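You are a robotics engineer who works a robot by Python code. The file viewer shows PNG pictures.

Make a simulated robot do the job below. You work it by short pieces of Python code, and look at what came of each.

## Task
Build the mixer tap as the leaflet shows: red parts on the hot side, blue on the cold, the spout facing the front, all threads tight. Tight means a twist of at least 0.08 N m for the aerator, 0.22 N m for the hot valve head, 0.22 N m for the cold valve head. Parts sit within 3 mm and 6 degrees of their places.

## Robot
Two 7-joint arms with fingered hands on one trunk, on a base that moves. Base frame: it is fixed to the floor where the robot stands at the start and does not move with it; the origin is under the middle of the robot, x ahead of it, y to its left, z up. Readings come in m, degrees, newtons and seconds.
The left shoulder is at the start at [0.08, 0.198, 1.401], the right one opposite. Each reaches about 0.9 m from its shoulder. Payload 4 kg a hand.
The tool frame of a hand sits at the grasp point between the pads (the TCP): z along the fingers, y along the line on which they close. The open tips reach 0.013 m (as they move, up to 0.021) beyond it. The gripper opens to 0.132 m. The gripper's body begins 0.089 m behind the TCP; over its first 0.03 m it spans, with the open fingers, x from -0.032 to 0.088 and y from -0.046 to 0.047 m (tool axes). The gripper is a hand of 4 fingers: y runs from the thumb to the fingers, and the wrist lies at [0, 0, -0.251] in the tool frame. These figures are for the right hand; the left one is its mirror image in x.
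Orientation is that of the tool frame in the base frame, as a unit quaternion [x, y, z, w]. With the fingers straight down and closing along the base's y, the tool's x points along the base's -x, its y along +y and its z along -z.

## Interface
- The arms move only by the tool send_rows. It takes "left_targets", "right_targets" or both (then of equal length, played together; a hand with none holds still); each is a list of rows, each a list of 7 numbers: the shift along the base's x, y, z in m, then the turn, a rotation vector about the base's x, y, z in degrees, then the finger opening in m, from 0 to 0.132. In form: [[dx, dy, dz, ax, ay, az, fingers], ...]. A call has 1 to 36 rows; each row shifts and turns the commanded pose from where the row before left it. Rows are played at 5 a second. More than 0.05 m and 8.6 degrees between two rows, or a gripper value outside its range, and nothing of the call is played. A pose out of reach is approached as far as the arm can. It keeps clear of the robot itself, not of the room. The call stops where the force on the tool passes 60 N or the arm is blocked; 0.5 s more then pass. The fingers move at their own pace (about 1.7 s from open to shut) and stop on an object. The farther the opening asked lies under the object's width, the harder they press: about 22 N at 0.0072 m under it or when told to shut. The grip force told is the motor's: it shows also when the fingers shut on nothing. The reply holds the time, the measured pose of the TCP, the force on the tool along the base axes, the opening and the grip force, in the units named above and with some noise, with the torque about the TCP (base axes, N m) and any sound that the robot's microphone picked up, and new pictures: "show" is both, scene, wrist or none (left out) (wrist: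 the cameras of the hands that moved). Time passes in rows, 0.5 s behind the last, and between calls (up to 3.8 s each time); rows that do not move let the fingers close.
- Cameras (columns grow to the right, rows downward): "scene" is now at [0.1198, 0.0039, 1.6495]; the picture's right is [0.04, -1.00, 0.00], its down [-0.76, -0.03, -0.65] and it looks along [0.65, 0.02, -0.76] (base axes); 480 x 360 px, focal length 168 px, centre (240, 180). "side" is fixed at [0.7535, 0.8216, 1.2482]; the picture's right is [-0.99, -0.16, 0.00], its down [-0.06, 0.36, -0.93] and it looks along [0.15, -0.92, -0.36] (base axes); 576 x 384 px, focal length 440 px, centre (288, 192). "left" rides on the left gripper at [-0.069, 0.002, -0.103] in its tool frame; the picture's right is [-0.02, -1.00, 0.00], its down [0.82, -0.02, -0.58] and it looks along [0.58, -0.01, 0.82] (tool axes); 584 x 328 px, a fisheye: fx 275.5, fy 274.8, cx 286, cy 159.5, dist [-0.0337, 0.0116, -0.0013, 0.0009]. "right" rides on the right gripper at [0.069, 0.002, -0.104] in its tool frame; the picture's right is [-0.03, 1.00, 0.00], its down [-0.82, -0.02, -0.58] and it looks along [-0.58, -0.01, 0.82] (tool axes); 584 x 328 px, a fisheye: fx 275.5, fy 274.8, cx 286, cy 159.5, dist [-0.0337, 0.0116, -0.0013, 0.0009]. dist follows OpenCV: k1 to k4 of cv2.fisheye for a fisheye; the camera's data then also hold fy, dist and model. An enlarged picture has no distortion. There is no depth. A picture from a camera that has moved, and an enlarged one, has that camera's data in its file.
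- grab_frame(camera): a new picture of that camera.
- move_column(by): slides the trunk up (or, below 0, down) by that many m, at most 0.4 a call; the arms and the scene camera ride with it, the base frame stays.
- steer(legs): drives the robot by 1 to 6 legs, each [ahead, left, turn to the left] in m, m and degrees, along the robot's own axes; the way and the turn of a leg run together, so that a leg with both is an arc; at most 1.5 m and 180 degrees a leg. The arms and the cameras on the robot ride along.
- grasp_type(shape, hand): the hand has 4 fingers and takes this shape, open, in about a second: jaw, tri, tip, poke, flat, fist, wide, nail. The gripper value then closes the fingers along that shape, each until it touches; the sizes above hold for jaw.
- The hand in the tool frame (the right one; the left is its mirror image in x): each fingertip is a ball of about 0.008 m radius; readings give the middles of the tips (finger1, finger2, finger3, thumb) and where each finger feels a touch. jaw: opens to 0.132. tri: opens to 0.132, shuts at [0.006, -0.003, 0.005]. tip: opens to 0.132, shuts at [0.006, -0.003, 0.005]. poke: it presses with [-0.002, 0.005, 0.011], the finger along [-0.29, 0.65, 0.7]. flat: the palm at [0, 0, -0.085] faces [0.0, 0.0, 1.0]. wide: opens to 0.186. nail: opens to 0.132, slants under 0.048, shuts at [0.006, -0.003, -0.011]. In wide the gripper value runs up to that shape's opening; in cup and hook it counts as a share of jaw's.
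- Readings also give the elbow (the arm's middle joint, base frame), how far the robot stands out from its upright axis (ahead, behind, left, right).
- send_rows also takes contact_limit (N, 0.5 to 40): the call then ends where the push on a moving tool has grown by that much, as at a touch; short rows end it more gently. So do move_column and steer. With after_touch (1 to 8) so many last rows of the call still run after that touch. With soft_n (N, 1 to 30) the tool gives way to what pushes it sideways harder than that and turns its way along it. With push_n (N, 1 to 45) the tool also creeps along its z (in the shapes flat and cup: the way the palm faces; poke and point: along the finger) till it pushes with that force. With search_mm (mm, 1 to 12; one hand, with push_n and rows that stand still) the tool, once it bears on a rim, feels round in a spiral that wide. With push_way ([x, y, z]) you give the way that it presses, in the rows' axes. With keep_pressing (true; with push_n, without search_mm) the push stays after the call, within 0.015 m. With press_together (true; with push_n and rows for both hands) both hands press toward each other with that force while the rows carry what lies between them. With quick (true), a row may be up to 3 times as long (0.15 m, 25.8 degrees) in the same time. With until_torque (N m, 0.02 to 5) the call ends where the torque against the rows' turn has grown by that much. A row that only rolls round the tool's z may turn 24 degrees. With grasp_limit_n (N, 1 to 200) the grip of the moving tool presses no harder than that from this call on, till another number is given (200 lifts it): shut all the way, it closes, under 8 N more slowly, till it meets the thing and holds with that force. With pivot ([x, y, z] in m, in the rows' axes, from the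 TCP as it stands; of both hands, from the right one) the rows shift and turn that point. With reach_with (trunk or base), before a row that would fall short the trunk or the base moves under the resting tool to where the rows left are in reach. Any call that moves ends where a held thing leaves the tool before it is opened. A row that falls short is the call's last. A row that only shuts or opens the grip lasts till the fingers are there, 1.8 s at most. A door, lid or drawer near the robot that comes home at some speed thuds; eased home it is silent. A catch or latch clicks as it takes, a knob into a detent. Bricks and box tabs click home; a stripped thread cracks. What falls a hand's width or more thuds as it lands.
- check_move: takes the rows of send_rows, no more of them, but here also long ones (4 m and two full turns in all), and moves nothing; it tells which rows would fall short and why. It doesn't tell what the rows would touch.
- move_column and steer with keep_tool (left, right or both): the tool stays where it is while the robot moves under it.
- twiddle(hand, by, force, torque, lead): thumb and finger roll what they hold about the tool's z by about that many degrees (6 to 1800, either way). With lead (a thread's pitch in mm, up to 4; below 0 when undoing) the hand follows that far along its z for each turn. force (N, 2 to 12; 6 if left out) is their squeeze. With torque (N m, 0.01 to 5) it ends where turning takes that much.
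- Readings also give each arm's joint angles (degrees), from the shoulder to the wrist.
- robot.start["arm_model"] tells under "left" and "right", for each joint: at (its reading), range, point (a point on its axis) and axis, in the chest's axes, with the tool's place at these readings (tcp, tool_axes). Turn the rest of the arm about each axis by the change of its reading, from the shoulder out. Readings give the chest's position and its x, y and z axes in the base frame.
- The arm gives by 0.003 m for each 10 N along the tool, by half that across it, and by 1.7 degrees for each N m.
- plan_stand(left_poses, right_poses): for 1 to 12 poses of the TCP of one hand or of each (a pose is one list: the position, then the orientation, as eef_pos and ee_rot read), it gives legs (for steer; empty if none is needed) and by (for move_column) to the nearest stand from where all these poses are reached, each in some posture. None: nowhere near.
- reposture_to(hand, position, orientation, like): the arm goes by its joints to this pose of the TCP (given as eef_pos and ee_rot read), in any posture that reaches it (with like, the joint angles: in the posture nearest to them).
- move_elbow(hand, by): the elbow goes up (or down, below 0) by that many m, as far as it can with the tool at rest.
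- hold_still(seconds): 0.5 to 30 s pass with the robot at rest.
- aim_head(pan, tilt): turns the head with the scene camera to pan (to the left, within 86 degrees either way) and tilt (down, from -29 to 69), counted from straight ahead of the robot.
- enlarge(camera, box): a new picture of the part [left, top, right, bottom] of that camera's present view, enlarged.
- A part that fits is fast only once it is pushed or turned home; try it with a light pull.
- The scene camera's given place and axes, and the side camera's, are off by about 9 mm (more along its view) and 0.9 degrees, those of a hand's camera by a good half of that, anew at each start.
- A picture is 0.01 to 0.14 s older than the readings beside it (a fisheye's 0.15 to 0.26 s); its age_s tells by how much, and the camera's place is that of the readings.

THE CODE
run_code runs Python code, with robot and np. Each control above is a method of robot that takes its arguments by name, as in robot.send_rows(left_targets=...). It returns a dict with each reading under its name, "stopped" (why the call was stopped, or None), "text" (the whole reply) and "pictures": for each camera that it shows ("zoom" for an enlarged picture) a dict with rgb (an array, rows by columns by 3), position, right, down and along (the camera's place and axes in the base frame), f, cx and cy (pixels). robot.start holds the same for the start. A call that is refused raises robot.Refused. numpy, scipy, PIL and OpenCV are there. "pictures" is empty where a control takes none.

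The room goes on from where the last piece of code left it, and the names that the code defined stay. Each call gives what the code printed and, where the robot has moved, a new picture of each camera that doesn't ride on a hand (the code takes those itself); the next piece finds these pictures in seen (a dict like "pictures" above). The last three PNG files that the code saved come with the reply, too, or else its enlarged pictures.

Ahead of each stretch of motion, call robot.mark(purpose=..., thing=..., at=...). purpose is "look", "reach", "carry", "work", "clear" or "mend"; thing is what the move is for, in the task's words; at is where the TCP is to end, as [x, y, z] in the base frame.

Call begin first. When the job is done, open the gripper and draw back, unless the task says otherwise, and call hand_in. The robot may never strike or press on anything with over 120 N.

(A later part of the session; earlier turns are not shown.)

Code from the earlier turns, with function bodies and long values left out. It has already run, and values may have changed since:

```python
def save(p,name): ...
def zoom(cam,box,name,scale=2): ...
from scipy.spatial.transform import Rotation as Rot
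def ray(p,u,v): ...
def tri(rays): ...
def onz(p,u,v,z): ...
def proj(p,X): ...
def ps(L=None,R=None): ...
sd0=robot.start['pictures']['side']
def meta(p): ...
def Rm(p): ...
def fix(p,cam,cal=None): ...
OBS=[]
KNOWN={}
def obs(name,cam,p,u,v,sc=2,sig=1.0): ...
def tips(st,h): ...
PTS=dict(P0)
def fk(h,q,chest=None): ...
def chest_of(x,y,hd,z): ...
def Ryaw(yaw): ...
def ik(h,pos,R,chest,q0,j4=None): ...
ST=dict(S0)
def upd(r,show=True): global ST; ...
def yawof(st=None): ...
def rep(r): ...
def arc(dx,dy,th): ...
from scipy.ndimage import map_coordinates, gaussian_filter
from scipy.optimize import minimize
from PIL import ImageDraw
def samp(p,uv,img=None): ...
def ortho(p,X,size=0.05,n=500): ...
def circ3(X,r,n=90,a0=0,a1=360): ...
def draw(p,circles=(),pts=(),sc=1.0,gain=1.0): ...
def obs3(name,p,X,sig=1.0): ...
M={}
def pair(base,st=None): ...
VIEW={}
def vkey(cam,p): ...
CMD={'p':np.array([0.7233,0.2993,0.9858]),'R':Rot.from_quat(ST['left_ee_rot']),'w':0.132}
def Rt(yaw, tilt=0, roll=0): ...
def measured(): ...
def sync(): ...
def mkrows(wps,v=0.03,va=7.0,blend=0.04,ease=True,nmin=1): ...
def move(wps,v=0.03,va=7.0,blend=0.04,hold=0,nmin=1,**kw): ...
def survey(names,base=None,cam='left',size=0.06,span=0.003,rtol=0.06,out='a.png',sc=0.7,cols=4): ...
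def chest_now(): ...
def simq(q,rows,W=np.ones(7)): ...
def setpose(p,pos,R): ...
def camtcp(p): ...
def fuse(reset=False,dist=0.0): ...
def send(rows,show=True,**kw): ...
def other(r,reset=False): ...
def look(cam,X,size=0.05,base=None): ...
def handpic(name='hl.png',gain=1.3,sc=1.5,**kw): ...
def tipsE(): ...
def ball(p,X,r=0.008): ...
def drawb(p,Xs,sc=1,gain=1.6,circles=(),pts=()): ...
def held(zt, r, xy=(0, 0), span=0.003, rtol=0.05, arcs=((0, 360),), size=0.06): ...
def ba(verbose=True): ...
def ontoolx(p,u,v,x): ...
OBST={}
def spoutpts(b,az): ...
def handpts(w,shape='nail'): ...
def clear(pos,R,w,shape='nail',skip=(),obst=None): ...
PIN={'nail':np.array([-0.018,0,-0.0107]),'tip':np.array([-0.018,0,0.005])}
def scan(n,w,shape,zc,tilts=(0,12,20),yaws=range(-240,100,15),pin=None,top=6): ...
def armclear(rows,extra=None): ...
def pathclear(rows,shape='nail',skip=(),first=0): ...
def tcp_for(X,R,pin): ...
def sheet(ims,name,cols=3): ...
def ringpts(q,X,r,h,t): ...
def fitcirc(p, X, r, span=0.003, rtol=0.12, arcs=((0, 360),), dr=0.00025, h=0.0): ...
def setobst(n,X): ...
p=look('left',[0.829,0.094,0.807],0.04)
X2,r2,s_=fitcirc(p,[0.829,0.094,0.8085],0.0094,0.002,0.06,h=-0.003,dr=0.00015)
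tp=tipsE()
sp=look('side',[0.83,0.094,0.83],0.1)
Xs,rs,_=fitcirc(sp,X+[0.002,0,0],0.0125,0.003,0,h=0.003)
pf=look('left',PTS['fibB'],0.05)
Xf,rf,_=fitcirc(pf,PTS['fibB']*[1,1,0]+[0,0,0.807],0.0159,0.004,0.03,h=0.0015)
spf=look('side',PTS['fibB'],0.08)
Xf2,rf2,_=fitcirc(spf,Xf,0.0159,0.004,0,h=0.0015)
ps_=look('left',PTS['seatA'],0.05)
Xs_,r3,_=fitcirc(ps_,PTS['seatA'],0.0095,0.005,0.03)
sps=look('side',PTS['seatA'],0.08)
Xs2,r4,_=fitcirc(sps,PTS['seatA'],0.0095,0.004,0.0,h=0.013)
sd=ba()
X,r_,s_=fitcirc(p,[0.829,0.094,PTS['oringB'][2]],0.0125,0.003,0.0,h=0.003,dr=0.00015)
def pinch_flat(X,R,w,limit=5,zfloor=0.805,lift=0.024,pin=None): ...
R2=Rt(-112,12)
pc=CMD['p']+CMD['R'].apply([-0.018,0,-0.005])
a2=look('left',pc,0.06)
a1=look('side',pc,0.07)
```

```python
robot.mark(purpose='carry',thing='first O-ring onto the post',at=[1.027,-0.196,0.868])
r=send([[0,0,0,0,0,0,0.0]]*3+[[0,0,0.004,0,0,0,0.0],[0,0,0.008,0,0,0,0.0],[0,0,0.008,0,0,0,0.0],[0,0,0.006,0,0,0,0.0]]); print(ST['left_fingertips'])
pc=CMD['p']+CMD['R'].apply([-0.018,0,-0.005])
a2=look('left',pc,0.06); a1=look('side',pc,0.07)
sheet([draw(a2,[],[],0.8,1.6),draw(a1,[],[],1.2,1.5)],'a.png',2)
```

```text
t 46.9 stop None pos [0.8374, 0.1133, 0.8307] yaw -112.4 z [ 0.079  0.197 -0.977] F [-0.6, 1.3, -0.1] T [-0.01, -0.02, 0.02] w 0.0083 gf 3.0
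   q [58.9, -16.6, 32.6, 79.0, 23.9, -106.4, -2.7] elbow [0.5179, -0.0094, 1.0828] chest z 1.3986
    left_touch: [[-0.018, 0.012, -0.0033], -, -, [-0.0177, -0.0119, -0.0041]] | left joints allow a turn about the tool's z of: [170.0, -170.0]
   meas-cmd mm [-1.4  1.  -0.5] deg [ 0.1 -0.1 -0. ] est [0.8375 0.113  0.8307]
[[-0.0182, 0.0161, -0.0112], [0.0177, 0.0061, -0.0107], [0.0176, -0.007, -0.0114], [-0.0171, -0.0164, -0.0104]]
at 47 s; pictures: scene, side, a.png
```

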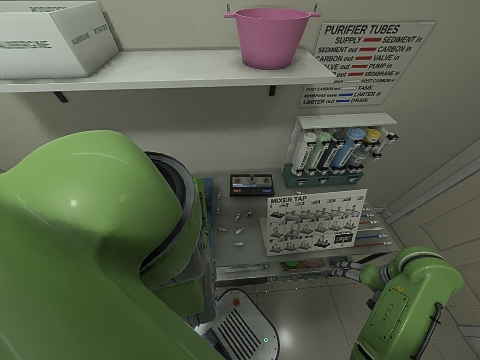

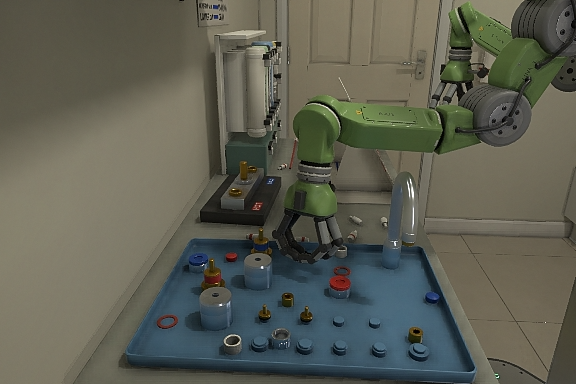

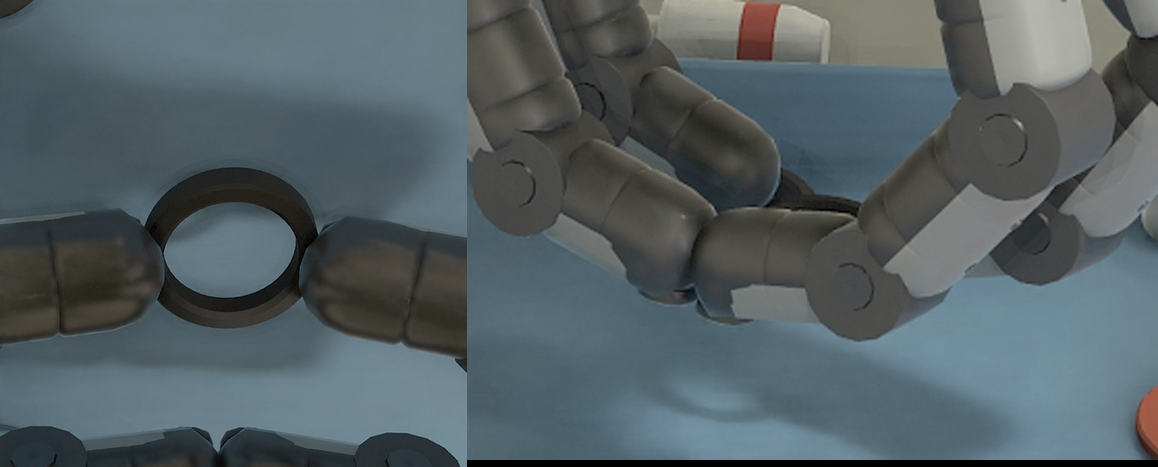

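```python
def cylsil(q,c,n,r,h,t,hole=False):
    # outline points (and outward normals) of a cylinder with top centre c, axis n, height h
    a=np.cross(n,[0.3,1,0.1]);a/=np.linalg.norm(a); b=np.cross(n,a); U=np.outer(np.cos(t),a)+np.outer(np.sin(t),b)
    near=(U@(q['position']-c)>r); low=~near if hole else near
    return c+U*r-np.outer(low*h,n),U
def fitheld(p,c0,parts,free_z=False,n0=(0,0,1),excl=0.0088,maxtilt=15,dr=0.00015):
    # parts: list of (radius, height, hole, dz). Fit centre and axis of a held ring; points behind the fingertips are left out
    q=fix(p,p['cam']); img=gaussian_filter(p['rgb'].astype(float),(1,1,0)); t=np.radians(np.arange(0,360,4)); tp=tipsE(); o=q['position']
    dr=max(dr,np.linalg.norm(c0-o)/q['f']*0.9); view=(c0-o)/np.linalg.norm(c0-o); e1=np.cross(view,[0,0,1.]); e1/=np.linalg.norm(e1); e2=np.cross([0,0,1.],e1)
    occ=np.concatenate([tp]+[tp+CMD['R'].apply(np.array(ST['left_fingertips'])*[0,1,0]/np.abs(np.array(ST['left_fingertips'])[:,1:2])*k+[0,0,-0.35*k]) for k in(0.005,0.01,0.015,0.02)])
    def unpack(x):
        n=Rot.from_rotvec(e1*x[2]*50+e2*x[3]*50).apply(n0); return c0+e1*x[0]+e2*x[1]+view*(x[4]*3 if free_z else 0),n
    masks=[]
    for r,h,hole,dz in parts:
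        P_,U=cylsil(q,c0-np.array(n0)*dz,np.array(n0,float),r,h,t,hole); D=P_-o; D/=np.linalg.norm(D,axis=1)[:,None]
        masks.append(np.linalg.norm(np.cross((occ-o)[None],D[:,None]),axis=2).min(1)>excl)
    def sc(x,d):
        c,n=unpack(x); tot=[]
        for (r,h,hole,dz),m in zip(parts,masks):
            P_,U=cylsil(q,c-n*dz,n,r,h,t,hole); P_,U=P_[m],U[m]
            tot.append(np.sqrt(np.linalg.norm(samp(p,proj(q,P_-U*d),img)-samp(p,proj(q,P_+U*d),img),axis=1)+1))
        return -np.mean(np.concatenate(tot))+0.02*(x[3]*50/0.05)**2
    cand=[]
    for a in np.arange(-.0024,.0025,.0004):
        for b in np.arange(-.0032,.0033,.0004):
            for tl_ in np.radians(np.linspace(-maxtilt,maxtilt,7))/50: cand.append((sc([a,b,tl_,0,0],dr*2),[a,b,tl_,0,0]))
    cand.sort(key=lambda c:c[0]); res=[]
    for c_ in cand[:4]:
        x0=np.array(c_[1]); s=minimize(sc,x0,args=(dr,),method='Nelder-Mead',options=dict(initial_simplex=[x0]+[x0+np.eye(5)[k]*0.0003 for k in range(5)],xatol=1e-5,fatol=1e-3)); res.append((s.fun,s.x))
    res.sort(key=lambda c:c[0]); c,n=unpack(res[0][1]); Ri=CMD['R'].inv()
    print('held c(tool mm)',np.round(Ri.apply(c-CMD['p'])*1000,2),'axis tilt',np.round(np.degrees(n[:2]),1),'score %.1f'%-res[0][0])
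    im=draw(p,[],[c],1,1.6); D=ImageDraw.Draw(im)
    for (r,h,hole,dz),m in zip(parts,masks):
        for u,v in proj(q,cylsil(q,c-n*dz,n,r,h,t,hole)[0][m]): D.ellipse([u-1,v-1,u+1,v+1],fill=(0,255,0))
    return c,n,im
ORING=[(0.01255,0.003,False,0),(0.0094,0.003,True,0)]
c0=CMD['p']+CMD['R'].apply([-0.0178,0,-0.0052])
a2=look('left',c0,0.04)
cc,nn,im=fitheld(a2,c0,ORING); cc2,nn2,im2=fitheld(a2,c0,ORING,free_z=True)
sheet([im,im2],'a.png',2)
```

```text
held c(tool mm) [-16.66  -0.73  -4.95] axis tilt [-2.2 -2.6] score 6.5
held c(tool mm) [-17.39  -0.56  -6.63] axis tilt [-2.  -1.3] score 7.0
at 47 s; pictures: a.png
```

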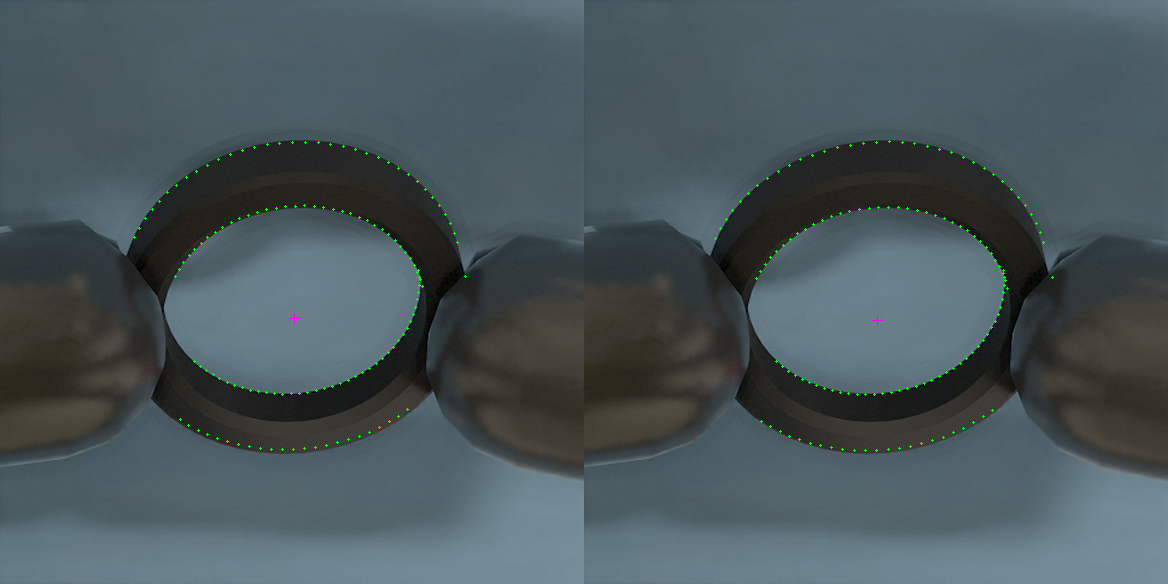

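```python
HL=np.array([-0.0172,-0.0006,-0.006])
def level(n,R,k=1.0): return Rot.from_rotvec(np.cross(n,[0,0,1.])*k)*R
Rp=level((nn+nn2)/2,CMD['R']); P=PTS['post']
G=tcp_for(P+[0,0,0.020],Rp,HL); p0=CMD['p'].copy()
rows=mkrows([(p0+[0.005,-0.01,0.085],),([0.96,-0.07,0.965],Rp),(G+[-0.005,0.01,0.025],),(G,)],v=0.035)
armclear(rows); pathclear(rows)
r=send(rows)
def measure_post(arcs=((0,360),)):
    p=look('left',PTS['post'],0.05)
    X,r_,s_=fitcirc(p,PTS['post']-[0,0,0.0012],0.009,0.003,0.0,arcs=arcs,dr=0.00015); print('post',X,'s %.1f'%s_); return p,X
p,Xp=measure_post()
c0=CMD['p']+CMD['R'].apply(HL); cc,nn,im=fitheld(look('left',c0,0.04),c0,ORING)
print('post-held mm',(Xp-cc)*1000)
sp=look('side',P+[0,0,0.01],0.06)
sheet([draw(p,[(Xp,0.009)],[Xp],0.9,1.5),im.resize((525,525)),draw(sp,[],[cc,Xp],1.2,1.4)],'a.png',3)
```

```text
arm clear spout 0.040 leaflet 0.099 q end [  24.   37.   21.   34.   27. -114.   36.]
hand clear 0.030 ('shroudB', 0) rows 15
t 50.3 stop None pos [1.0341, -0.1803, 0.9294] yaw -112.3 z [ 0.044  0.166 -0.985] F [0.3, 0.2, 0.6] T [0.01, 0.03, 0.0] w 0.007 gf 3.4
   q [24.3, 38.0, 22.2, 30.9, 26.9, -112.2, 35.1] elbow [0.7368, -0.1116, 1.2104] chest z 1.3954
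    left_touch: [[-0.0182, 0.0114, -0.0023], -, -, [-0.0156, -0.0116, -0.0021]] | left joints allow a turn about the tool's z of: [200.0, -140.0]
   meas-cmd mm [ 0.8 -0.4 -0.8] deg [ 0.2 -0.1  0.4] est [ 1.0345 -0.1796  0.9296]
post [ 1.0268 -0.1966  0.9121] s 3.7
held c(tool mm) [-17.36  -0.05  -6.04] axis tilt [ 0.5 -5.1] score 6.9
post-held mm [ -0.8368  -0.2088 -20.565 ]
at 50 s; pictures: scene, side, a.png
```

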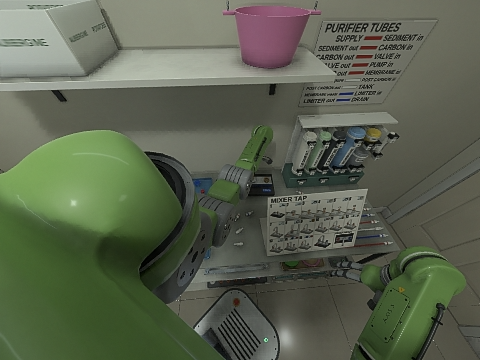

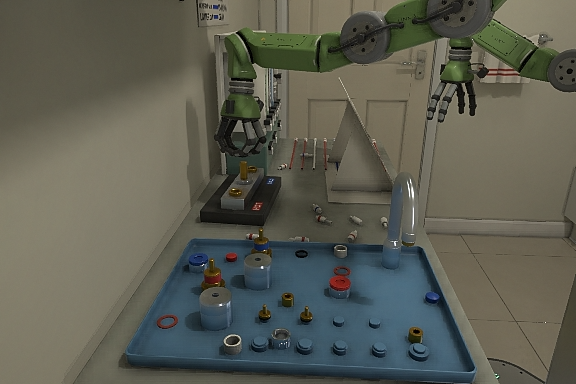

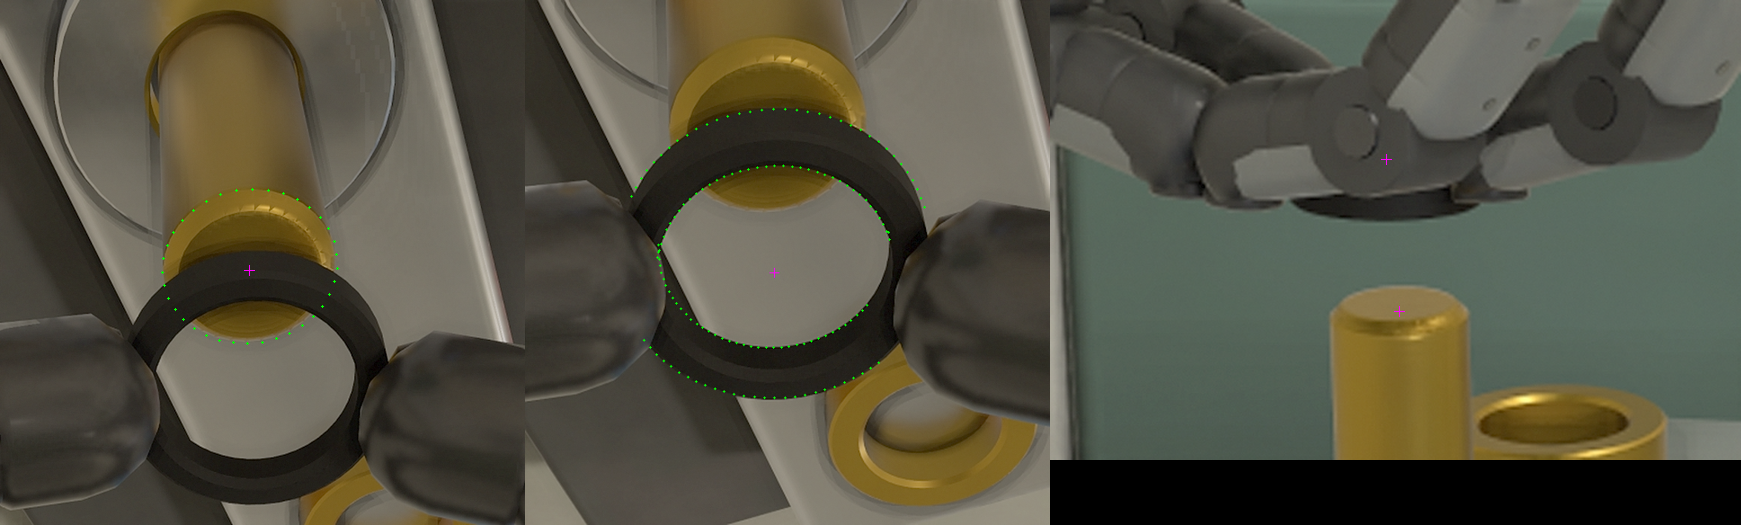

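```python
d=Xp-cc; p0=CMD['p']+[d[0],d[1],0]
r=move([(p0+[0,0,-0.008],),(p0+[0,0,-0.0225],)],v=0.004,blend=0,contact_limit=2)
c0=CMD['p']+CMD['R'].apply(HL); a2=look('left',c0,0.045)
sp=look('side',P,0.06)
sheet([draw(a2,[],[],0.8,1.5),draw(sp,[],[c0],1.2,1.4)],'a.png',3)
```

```text
t 52.2 stop stopped in row 7 (left hand): the force on the tool changed by as much as was asked; the commanded pose now lies on the row's line, as far along as the tool got pos [1.0336, -0.1806, 0.912] yaw -112.3 z [ 0.046  0.163 -0.986] F [-0.4, 0.1, 0.3] T [-0.03, 0.02, -0.01] w 0.0074 gf 2.4
   q [24.3, 38.8, 19.6, 30.2, 25.1, -108.6, 33.6] elbow [0.7385, -0.1103, 1.2074] chest z 1.3954
    left_touch: [[-0.0207, 0.0122, -0.002], -, -, [-0.0153, -0.0118, -0.0025]] | left joints allow a turn about the tool's z of: [200.0, -140.0] | stopped in row 7 (left hand): the force on the tool changed by as much as was asked; the commanded pose now lies on the row's line, as far along as the tool got
   meas-cmd mm [ 0.8 -0.2  5.2] deg [-0.1 -0.2  0.1] est [ 1.0345 -0.18    0.9123]
at 52 s; pictures: scene, side, a.png
```

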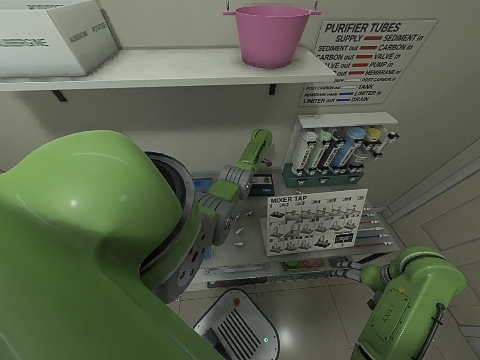

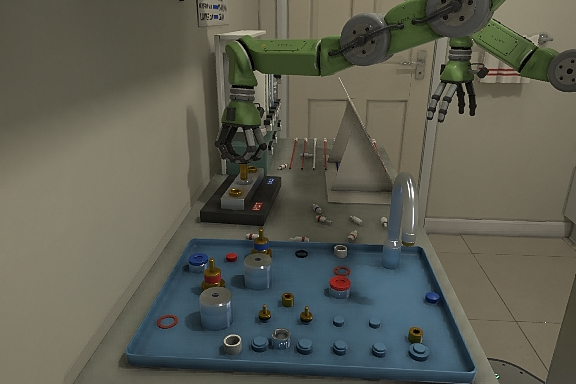

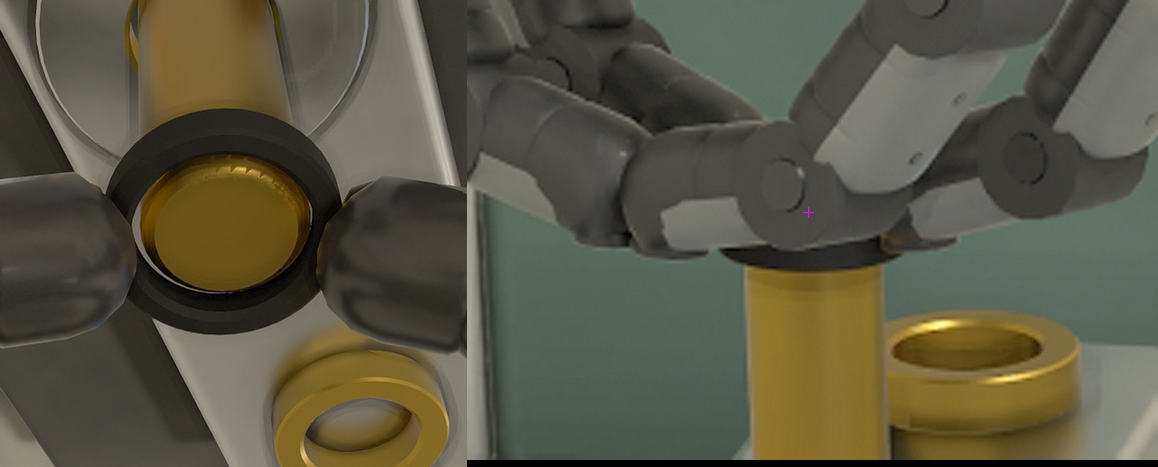

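```python
Xt,rt,s_=fitcirc(a2,PTS['post'],0.0076,0.002,0.04,dr=0.00012); print(Xt,rt,s_)
cc,nn,im=fitheld(a2,c0,ORING[:1],maxtilt=8)
print((Xt-cc)*1000)
sheet([draw(a2,[(Xt,rt)],[Xt],1,1.5),im],'a.png',2)
```

```text
[ 1.0277 -0.1967  0.9133] 0.008044382022947414 5.884411307521756
held c(tool mm) [-18.18  -0.08  -6.18] axis tilt [ 0.3 -3.3] score 7.8
[ 0.4134  0.8835 -2.0559]
at 52 s; pictures: a.png
```

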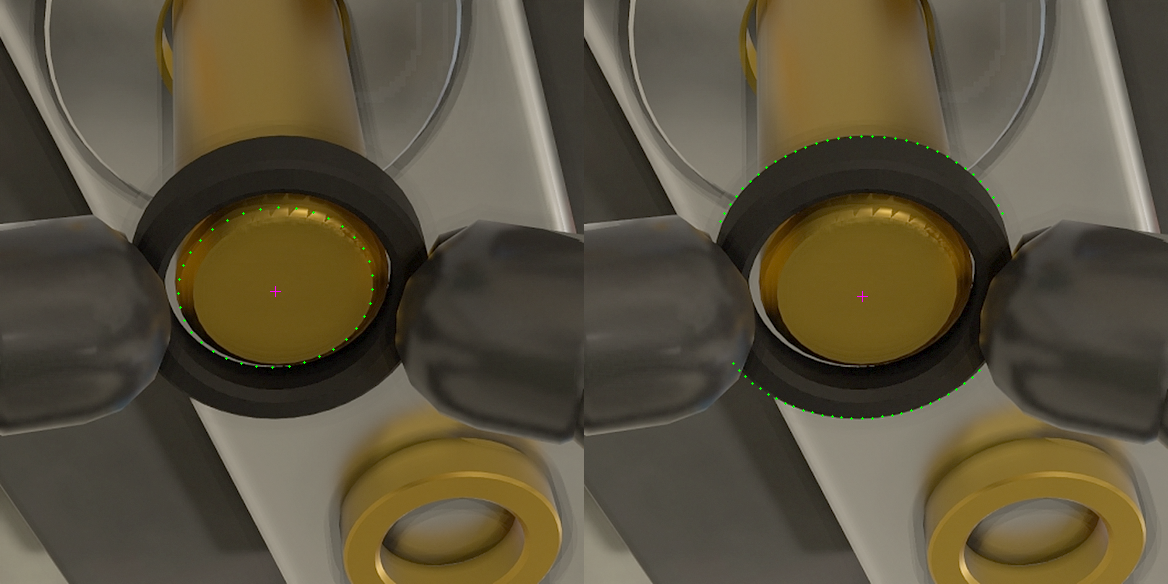

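```python
p0=CMD['p']+[-0.0002,0.0004,0]
r=move([(p0+[0,0,-0.0045],)],v=0.0015,blend=0,contact_limit=3.5)
c0=CMD['p']+CMD['R'].apply(HL); a2=look('left',c0,0.045)
sp=look('side',P,0.06)
sheet([draw(a2,[],[],0.7,1.5),draw(sp,[],[c0],1.0,1.4)],'a.png',3)
```

```text
t 53.6 stop None pos [1.0345, -0.1802, 0.9069] yaw -112.3 z [ 0.045  0.165 -0.985] F [0.4, 0.2, 0.5] T [-0.04, 0.05, -0.04] w 0.0077 gf 3.2
   q [24.3, 39.5, 18.4, 29.6, 24.5, -107.2, 33.1] elbow [0.7393, -0.1132, 1.2034] chest z 1.3954
    left_touch: [[-0.0144, 0.0119, -0.0025], -, -, [-0.0156, -0.0137, -0.0028]] | left joints allow a turn about the tool's z of: [200.0, -140.0]
   meas-cmd mm [ 0.2 -0.  -0.7] deg [-0.   0.1  0. ] est [ 1.0344 -0.1796  0.9074]
at 54 s; pictures: scene, side, a.png
```

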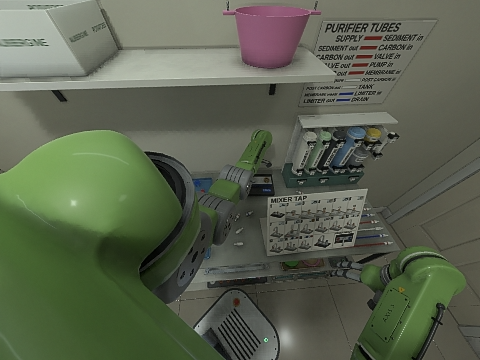

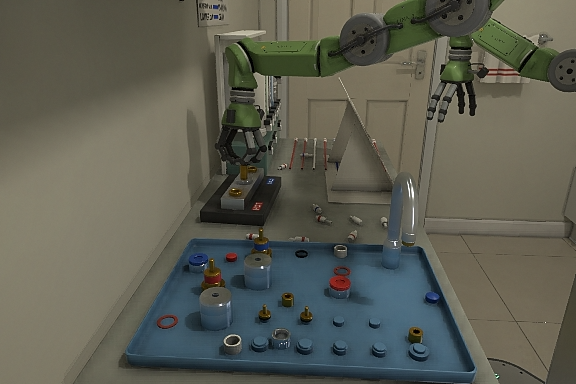

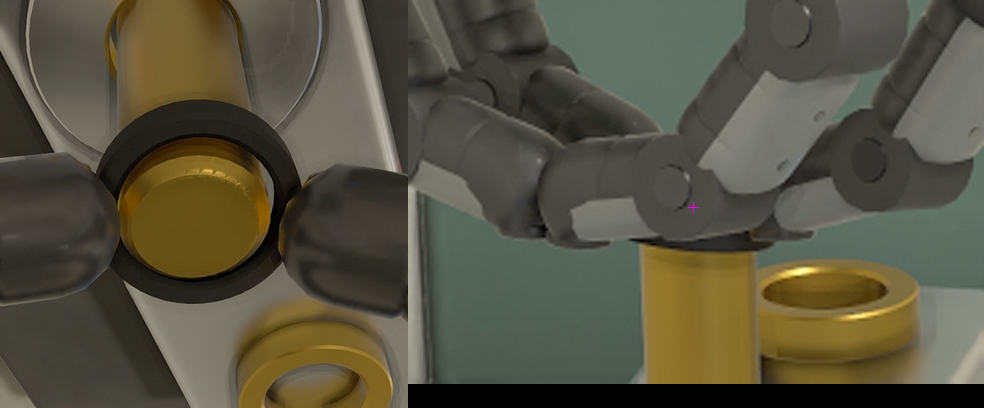

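```python
robot.mark(purpose='clear',thing='first O-ring',at=list(CMD['p']+[0,0,0.035]))
r=send([[0,0,0,0,0,0,0.036]],show=False,grasp_limit_n=200)
r=move([(CMD['p']+[0,0,0.035],None,0.036)],v=0.02)
a2=look('left',PTS['postb']+[0,0,0.02],0.07)
sp=look('side',P-[0,0,0.03],0.08)
sheet([draw(a2,[],[],0.7,1.5),draw(sp,[],[],1.0,1.4)],'a.png',3)
del OBST['oringB']
scan('bushA',0.036,'tip',0.8155,tilts=(0,12,20)); scan('bushB',0.034,'tip',0.8155)
```

```text
t 56.3 stop None pos [1.0336, -0.18, 0.944] yaw -112.3 z [ 0.046  0.163 -0.986] F [-0.1, 0.6, 0.2] T [0.02, 0.02, 0.01] w 0.036 gf 0.0
   q [24.3, 36.1, 25.7, 30.5, 27.8, -113.8, 35.6] elbow [0.731, -0.1113, 1.2193] chest z 1.4002
    left joints allow a turn about the tool's z of: [210.0, -140.0]
   meas-cmd mm [-0.7 -0.   0.8] deg [-0.  0. -0.] est [ 1.0341 -0.1798  0.9431]
bushA tilt 0 -240:-8 -225:-2 -210:-5 -195:-13 -180:-11 -165:-4 -150:-5 -135:-10 -120:-10 -105:-9 -90:-6 -75:-8 -60:-9 -45:-9 -30:-8 -15:-8 0:-6 15:3 30:-3 45:-8 60:-8 75:-11 90:-13
bushA tilt 12 -240:-8 -225:-2 -210:-2 -195:-6 -180:-6 -165:-2 -150:-2 -135:-3 -120:-3 -105:-3 -90:-6 -75:-8 -60:-8 -45:-3 -30:-3 -15:-1 0:-1 15:-2 30:-2 45:-1 60:-2 75:-7 90:-6
bushA tilt 20 -240:-8 -225:-2 -210:-0 -195:-4 -180:-4 -165:-0 -150:2 -135:-2 -120:-5 -105:-2 -90:-6 -75:-8 -60:-8 -45:-2 -30:2 -15:3 0:-2 15:-5 30:-2 45:4 60:-0 75:-4 90:-6
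bushB tilt 0 -240:-5 -225:-10 -210:-6 -195:-4 -180:-2 -165:-9 -150:-4 -135:-8 -120:-9 -105:-3 -90:2 -75:0 -60:-5 -45:-10 -30:-6 -15:-6 0:-5 15:-3 30:-4 45:-8 60:-9 75:-3 90:2
bushB tilt 12 -240:-5 -225:-10 -210:-6 -195:-8 -180:-6 -165:-3 -150:-4 -135:-8 -120:-9 -105:-4 -90:1 -75:-1 -60:-5 -45:-10 -30:-6 -15:-4 0:-2 15:-3 30:-4 45:-8 60:-9 75:-3 90:3
bushB tilt 20 -240:-5 -225:-10 -210:-10 -195:-21 -180:-14 -165:-3 -150:-4 -135:-8 -120:-9 -105:-5 -90:-0 -75:-2 -60:-5 -45:-10 -30:-6 -15:-4 0:-2 15:-3 30:-4 45:-8 60:-9 75:-3 90:3
at 56 s; pictures: scene, side, a.png
```

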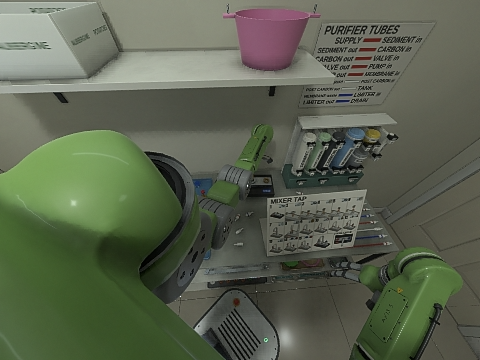

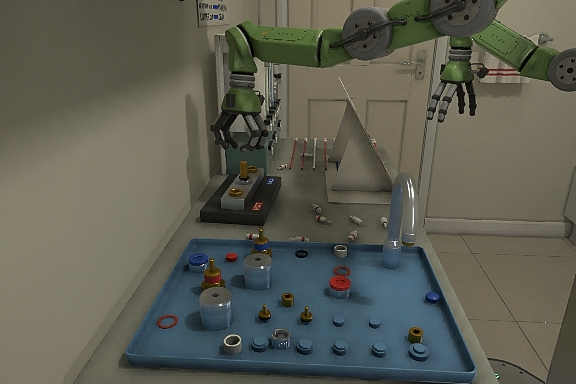

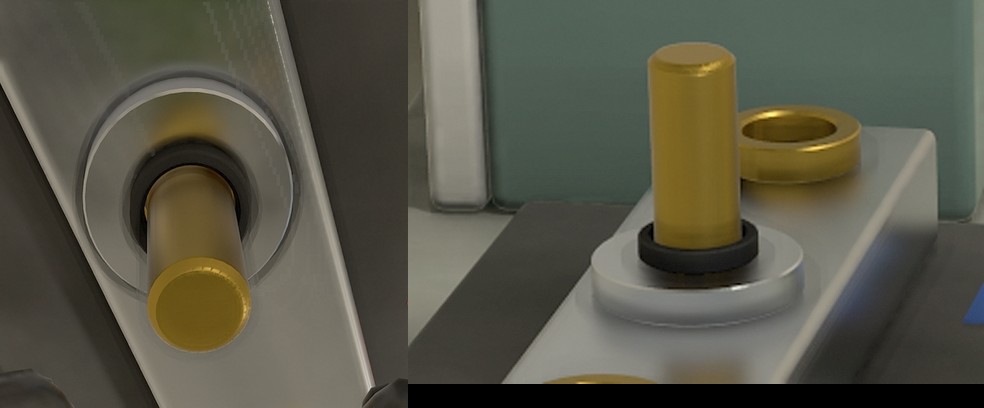

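```python
def sidecheck(names):
    # where the side camera sees the parts now, against where they were
    b=robot.grab_frame(camera='side')['pictures']['side']; b['cam']='side'
    return draw(b,[(PTS[n],OBST[n][0][2]) for n in names],[],1.0,1.2)
scan('bushB',0.035,'nail',0.8155,tilts=(0,6),yaws=range(-100,-70,5))
R3=Rt(-85,4); G=tcp_for([*PTS['bushB'][:2],0.8155],R3,PIN['nail'])
print(clear(G,R3,0.035,skip=('bushB',))[:4])
robot.mark(purpose='reach',thing='first white bush',at=list(G))
rows=mkrows([([0.98,-0.12,0.955],Rt(-105,8),0.036),(G+[0.03,-0.015,0.10],R3),(G+[0,0,0.035],R3)],v=0.035)
armclear(rows); pathclear(rows)
r=send(rows)
BUSH=[(0.0124,0.014,False,0),(0.0105,0.0,True,0)]
def measure(n,r,h=0,size=0.05,span=0.004,rtol=0.03,arcs=((0,360),),z=None):
    X0=PTS[n].copy()
    if z is not None: X0[2]=z
    p=look('left',X0,size); X,r_,s_=fitcirc(p,X0,r,span,rtol,arcs,dr=0.00015,h=h); print(n,X,np.round((X-PTS[n])*1000,1),'r %.4f s %.1f'%(r_,s_)); M[n]=(p,X,r_)
    return X,draw(p,[(X,r_)],[X],0.8,1.5)
X,im=measure('bushB',0.0124,0.014)
sheet([im,handpic(None,sc=1.3)],'a.png')
```

```text
bushB tilt 0 -100:-5 -95:-3 -90:0 -85:4 -80:1 -75:-2
bushB tilt 6 -100:-6 -95:-3 -90:-0 -85:3 -80:-0 -75:-3
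[(np.float64(0.003192797356608438), 'wall'), (np.float64(0.01250227519823298), 'spout'), (np.float64(0.015683893087247165), 'oringA'), (np.float64(0.015803108969492195), 'fibB')]
arm clear spout 0.062 leaflet 0.107 q end [  56.  -36.   50.   81.   34. -115.   32.]
hand clear 0.017 ('spout', 12) rows 13
t 59.2 stop None pos [0.7681, 0.0562, 0.8416] yaw -85.3 z [-0.007  0.066 -0.998] F [0.4, -1.2, -0.9] T [-0.01, 0.01, 0.02] w 0.036 gf 0.0
   q [56.4, -35.1, 50.6, 78.1, 33.9, -114.2, 30.9] elbow [0.4647, -0.0222, 1.1081] chest z 1.3998
    left joints allow a turn about the tool's z of: [210.0, -140.0]
   meas-cmd mm [-0.9  0.6  1. ] deg [-0.2  0.1 -0.2] est [0.7691 0.0559 0.8418]
bushB [0.7699 0.0354 0.8208] [-1.4 -1.5  0. ] r 0.0121 s 7.4
at 59 s; pictures: scene, side, a.png
```

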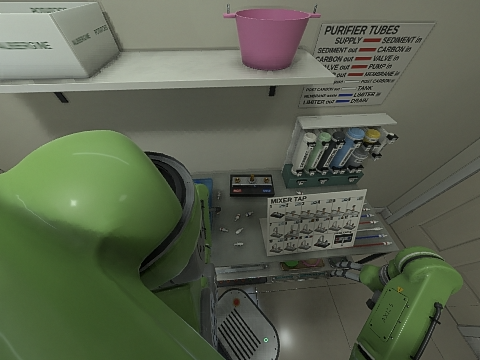

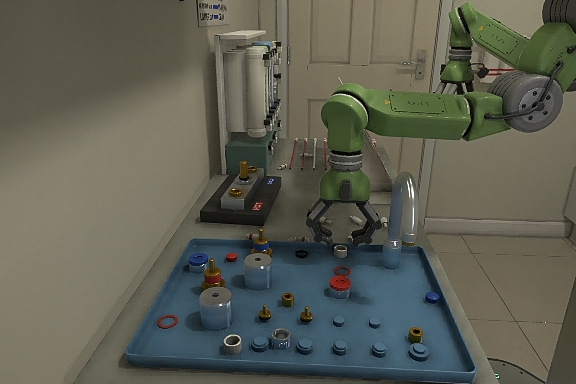

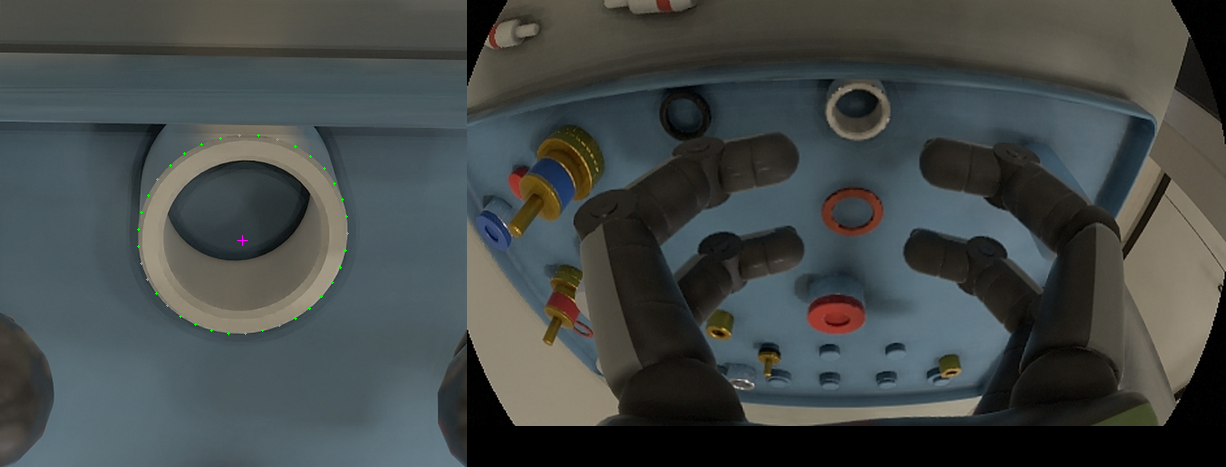

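```python
def pinch(X,zc,R,w,limit=8,pin=None,lift=0.03,show=False):
    pin=PIN['nail'] if pin is None else pin
    G=tcp_for([X[0],X[1],zc],R,pin)
    r=move([(G+[0,0,min(0.012,(CMD['p'][2]-G[2])/2)],R,w),(G,R,w)],v=0.005,blend=0.005,contact_limit=3,show=show)
    if r['stopped']: rep(r); return False
    r=send([[0,0,0,0,0,0,0.0]]*2,grasp_limit_n=limit); print(ST['left_fingertips']); return True
ok=pinch(X,0.8150,R3,0.036)
if ok:
    robot.mark(purpose='carry',thing='first white bush onto the post',at=[1.027,-0.18,0.872])
    r=move([(CMD['p']+[0,0.002,0.03],None,0.0)],v=0.01)
    c0=CMD['p']+CMD['R'].apply([-0.018,0,-0.0163]); a2=look('left',c0,0.045)
    BUSH=[(0.0123,0.014,False,0.0005),(0.0095,0.014,True,0.0005)]
    cc,nn,im=fitheld(a2,c0,BUSH)
    sheet([im,draw(look('side',c0,0.07),[],[cc],1.2,1.4)],'a.png')
```

```text
t 62.9 stop None pos [0.7676, 0.0528, 0.8057] yaw -85.3 z [-0.007  0.066 -0.998] F [0.2, -0.5, -0.5] T [0.01, -0.06, -0.04] w 0.0126 gf 3.5
   q [55.8, -32.4, 45.7, 75.0, 30.0, -106.6, 27.9] elbow [0.4703, -0.0187, 1.0979] chest z 1.3998
    left_mean force: [0.09, -0.36, 0.18] | left_touch: [[-0.0183, 0.01, -0.0101], -, -, [-0.0194, -0.0147, -0.011]] | left joints allow a turn about the tool's z of: [200.0, -140.0]
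   meas-cmd mm [-0.4 -0.5 -0. ] deg [-0.1 -0.  -0.1] est [0.7679 0.0535 0.8054]
[[-0.0182, 0.017, -0.0108], [0.0174, 0.0072, -0.0094], [0.018, -0.0064, -0.01], [-0.0185, -0.0219, -0.0101]]
t 64.3 stop None pos [0.767, 0.0552, 0.8358] yaw -85.3 z [-0.007  0.066 -0.998] F [-0.2, -0.2, -0.1] T [-0.03, 0.01, -0.01] w 0.0092 gf 7.7
   q [56.2, -34.5, 48.7, 79.3, 33.7, -113.8, 30.9] elbow [0.4664, -0.0207, 1.108] chest z 1.3982
    left_touch: [[-0.018, 0.0123, -0.0099], -, -, [-0.019, -0.013, -0.0106]] | left joints allow a turn about the tool's z of: [200.0, -140.0]
   meas-cmd mm [-1.1  0.2  0.8] deg [ 0. -0. -0.] est [0.7676 0.0555 0.8356]
held c(tool mm) [-16.02  -0.5  -16.16] axis tilt [-0.8  0.2] score 4.1
at 64 s; pictures: scene, side, a.png
```

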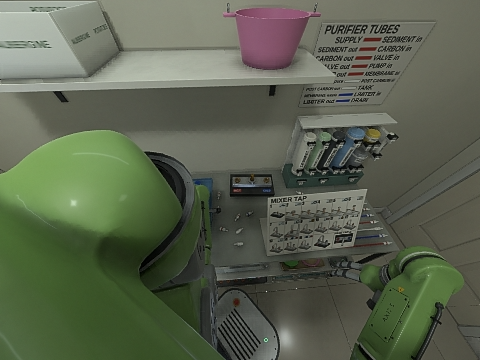

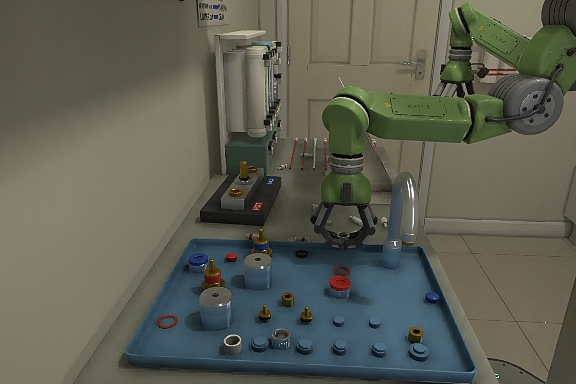

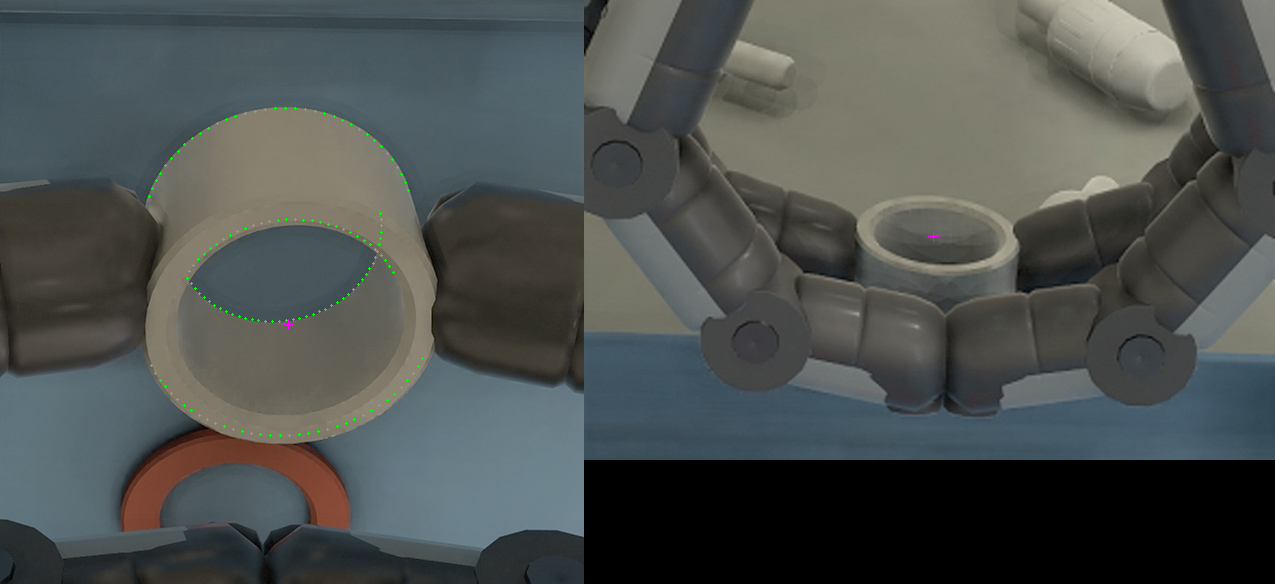

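```python
for hh in (0.0145,0.0155):
    BUSH=[(0.0123,hh,False,0.0005),(0.0096,hh,True,0.0005)]
    c0=CMD['p']+CMD['R'].apply([-0.017,0,-0.0175]); cc,nn,im=fitheld(a2,c0,BUSH,free_z=True)
BUSH=[(0.0123,0.015,False,0.0005),(0.0096,0.015,True,0.0005)]
cc,nn,im0=fitheld(a2,c0,BUSH,free_z=True)
HL=CMD['R'].inv().apply(cc-CMD['p']); HN=CMD['R'].inv().apply(nn)
Rp=CMD['R']; G=tcp_for(P+[0,0,0.016+0.016],Rp,HL); p0=CMD['p'].copy()
rows=mkrows([(p0+[0.03,-0.01,0.08],),([0.95,-0.09,0.965],Rp),(G+[-0.005,0.008,0.02],),(G,)],v=0.035)
armclear(rows); pathclear(rows,skip=('bushB',)); del OBST['bushB']
r=send(rows)
p,Xp=measure_post()
c0=CMD['p']+CMD['R'].apply(HL); cc,nn,im=fitheld(look('left',c0,0.045),c0,BUSH)
print('post-held mm',(Xp-(cc-nn*0.016))*1000)
sp=look('side',P+[0,0,0.01],0.06)
sheet([im0.resize((400,400)),draw(p,[(Xp,0.009)],[Xp],0.7,1.5),im.resize((400,400)),draw(sp,[],[cc,cc-nn*0.016,Xp],1.05,1.4)],'a.png',4)
```

```text
held c(tool mm) [-16.43  -0.55 -18.1 ] axis tilt [-1.6  1.2] score 6.2
held c(tool mm) [-15.97  -0.64 -17.25] axis tilt [-1.  -0.4] score 6.1
held c(tool mm) [-16.18  -0.6  -17.65] axis tilt [-1.3  0.4] score 6.3
arm clear spout 0.063 leaflet 0.115 q end [  26.   34.   29.   28.   33. -113.   60.]
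hand clear 0.029 ('spout', 0) rows 14
t 67.6 stop None pos [1.027, -0.1777, 0.93] yaw -85.3 z [-0.011  0.07  -0.997] F [0.2, 0.4, 0.1] T [0.02, -0.01, 0.01] w 0.0091 gf 7.4
   q [27.0, 35.3, 29.7, 24.1, 32.3, -110.6, 58.6] elbow [0.737, -0.0972, 1.222] chest z 1.3969
    left_touch: [[-0.018, 0.0115, -0.0102], -, -, [-0.0191, -0.0132, -0.0108]] | left joints allow a turn about the tool's z of: [230.0, -110.0]
   meas-cmd mm [1.6 1.4 0.5] deg [ 0.2  0.2 -0. ] est [ 1.0268 -0.1775  0.9291]
post [ 1.0269 -0.1955  0.9121] s 3.2
held c(tool mm) [-16.19  -0.49 -17.66] axis tilt [-1.   0.3] score 5.4
post-held mm [ -1.2681  -0.541  -17.5375]
at 68 s; pictures: scene, side, a.png
```

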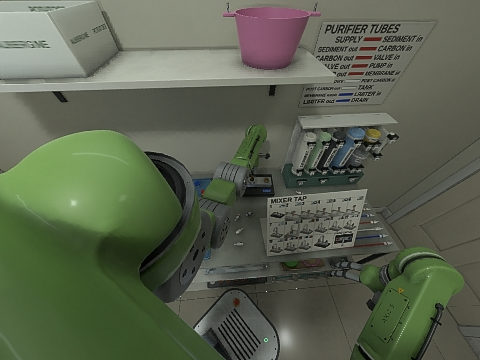

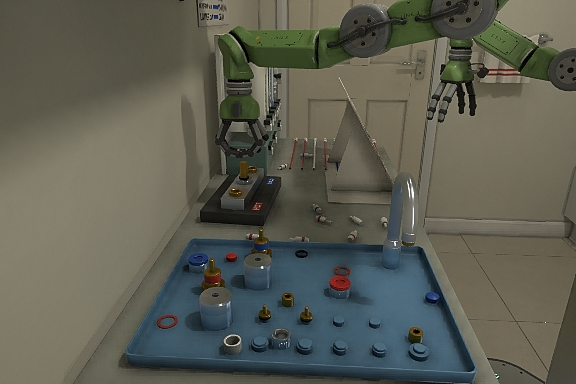

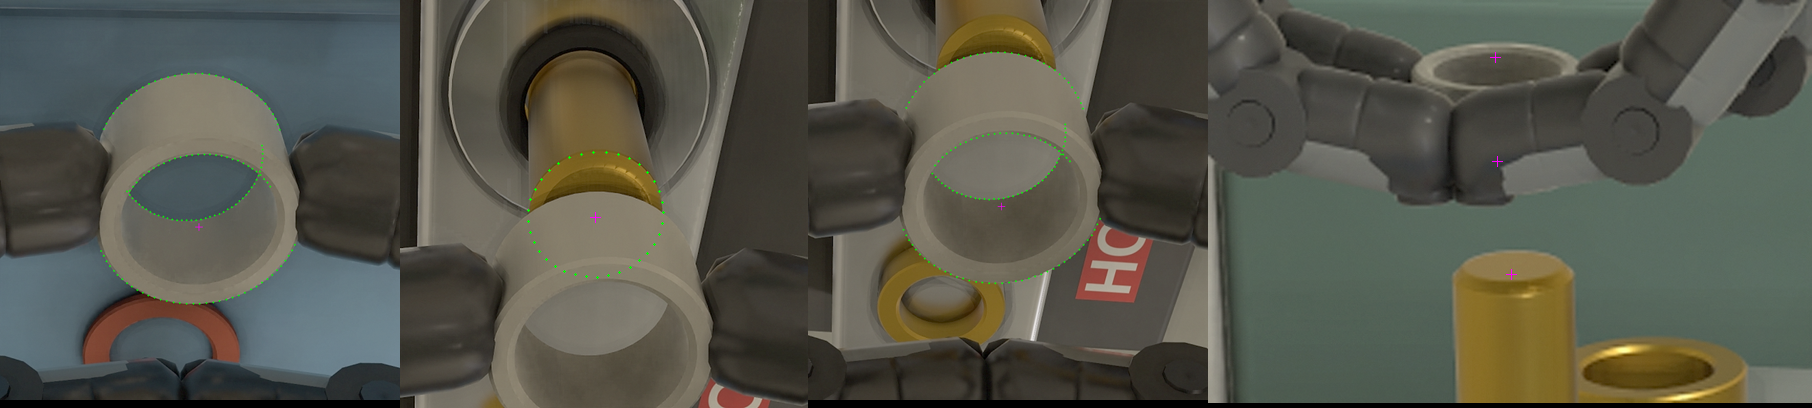

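```python
def campos(cam):
    if cam=='left': return fix(CMD['base'],'left')['position']
    return fix(sd0,'side')['position']
def cross2(Xh,Xs):
    # point on the hand camera's ray through Xh that lies nearest to the side camera's ray through Xs
    o1=campos('left'); d1=(Xh-o1)/np.linalg.norm(Xh-o1); o2=campos('side'); d2=(Xs-o2)/np.linalg.norm(Xs-o2)
    t=np.linalg.lstsq(np.stack([d1,-d2],1),o2-o1,rcond=None)[0]; A_=o1+d1*t[0]; return A_,(o2+d2*t[1]-A_)
def sidept(sp,u,v,near):
    o,d=ray(fix(sp,'side'),u,v); return o+d*((near-o)@d)
Xs,rs,s_=fitcirc(sp,cc-[0,0,0.001],0.0118,0.003,0.0,arcs=((150,390),)); print(Xs,s_)
Xs=sidept(sp,(1495-1208)/1.05,66/1.05,cc)
Hh,e1=cross2(cc,Xs); Pp,e2=cross2(Xp,PTS['post']-[0,0,0.0012]); print(Hh,e1*1000,Pp,e2*1000)
d=Pp-(Hh-nn*0.0155); print(d*1000)
p0=CMD['p']+[d[0],d[1],0]
dz=(0.8617+0.0065+0.004)-(0.9121-d[2])
print(dz)
r=move([(p0+[0,0,-0.008],),(p0+[0,0,dz-0.003],)],v=0.005,blend=0,contact_limit=4)
c0=CMD['p']+CMD['R'].apply(HL); a2=look('left',c0,0.06)
sp=look('side',P-[0,0,0.02],0.08)
sheet([draw(a2,[],[],0.7,1.5),draw(sp,[],[c0],1.05,1.4)],'a.png',3)
```

```text
[ 1.0274 -0.1939  0.9446] 5.815420687156204
[ 1.0277 -0.1941  0.9445] [0.0977 0.0261 0.002 ] [ 1.0269 -0.1955  0.9121] [-0.2873 -0.0774 -0.0017]
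[ -1.0719  -1.3321 -16.8487]
-0.05674868763841312
t 70.9 stop stopped in row 14 (left hand): the force on the tool changed by as much as was asked; the commanded pose now lies on the row's line, as far along as the tool got pos [1.0254, -0.1806, 0.8744] yaw -85.3 z [-0.003  0.065 -0.998] F [0.1, 2.7, 0.5] T [-0.03, -0.02, -0.02] w 0.0093 gf 8.0
   q [26.7, 41.0, 17.5, 21.7, 26.3, -97.9, 53.5] elbow [0.7447, -0.1039, 1.2151] chest z 1.3969
    left_touch: [[-0.0172, 0.0123, -0.0096], -, -, [-0.0195, -0.0119, -0.0109]] | left joints allow a turn about the tool's z of: [220.0, -120.0] | stopped in row 14 (left hand): the force on the tool changed by as much as was asked; the commanded pose now lies on the row's line, as far along as the tool got
   meas-cmd mm [ 0.2 -1.   4.7] deg [-0.2 -0.3 -0. ] est [ 1.026  -0.1799  0.874 ]
at 71 s; pictures: scene, side, a.png
```

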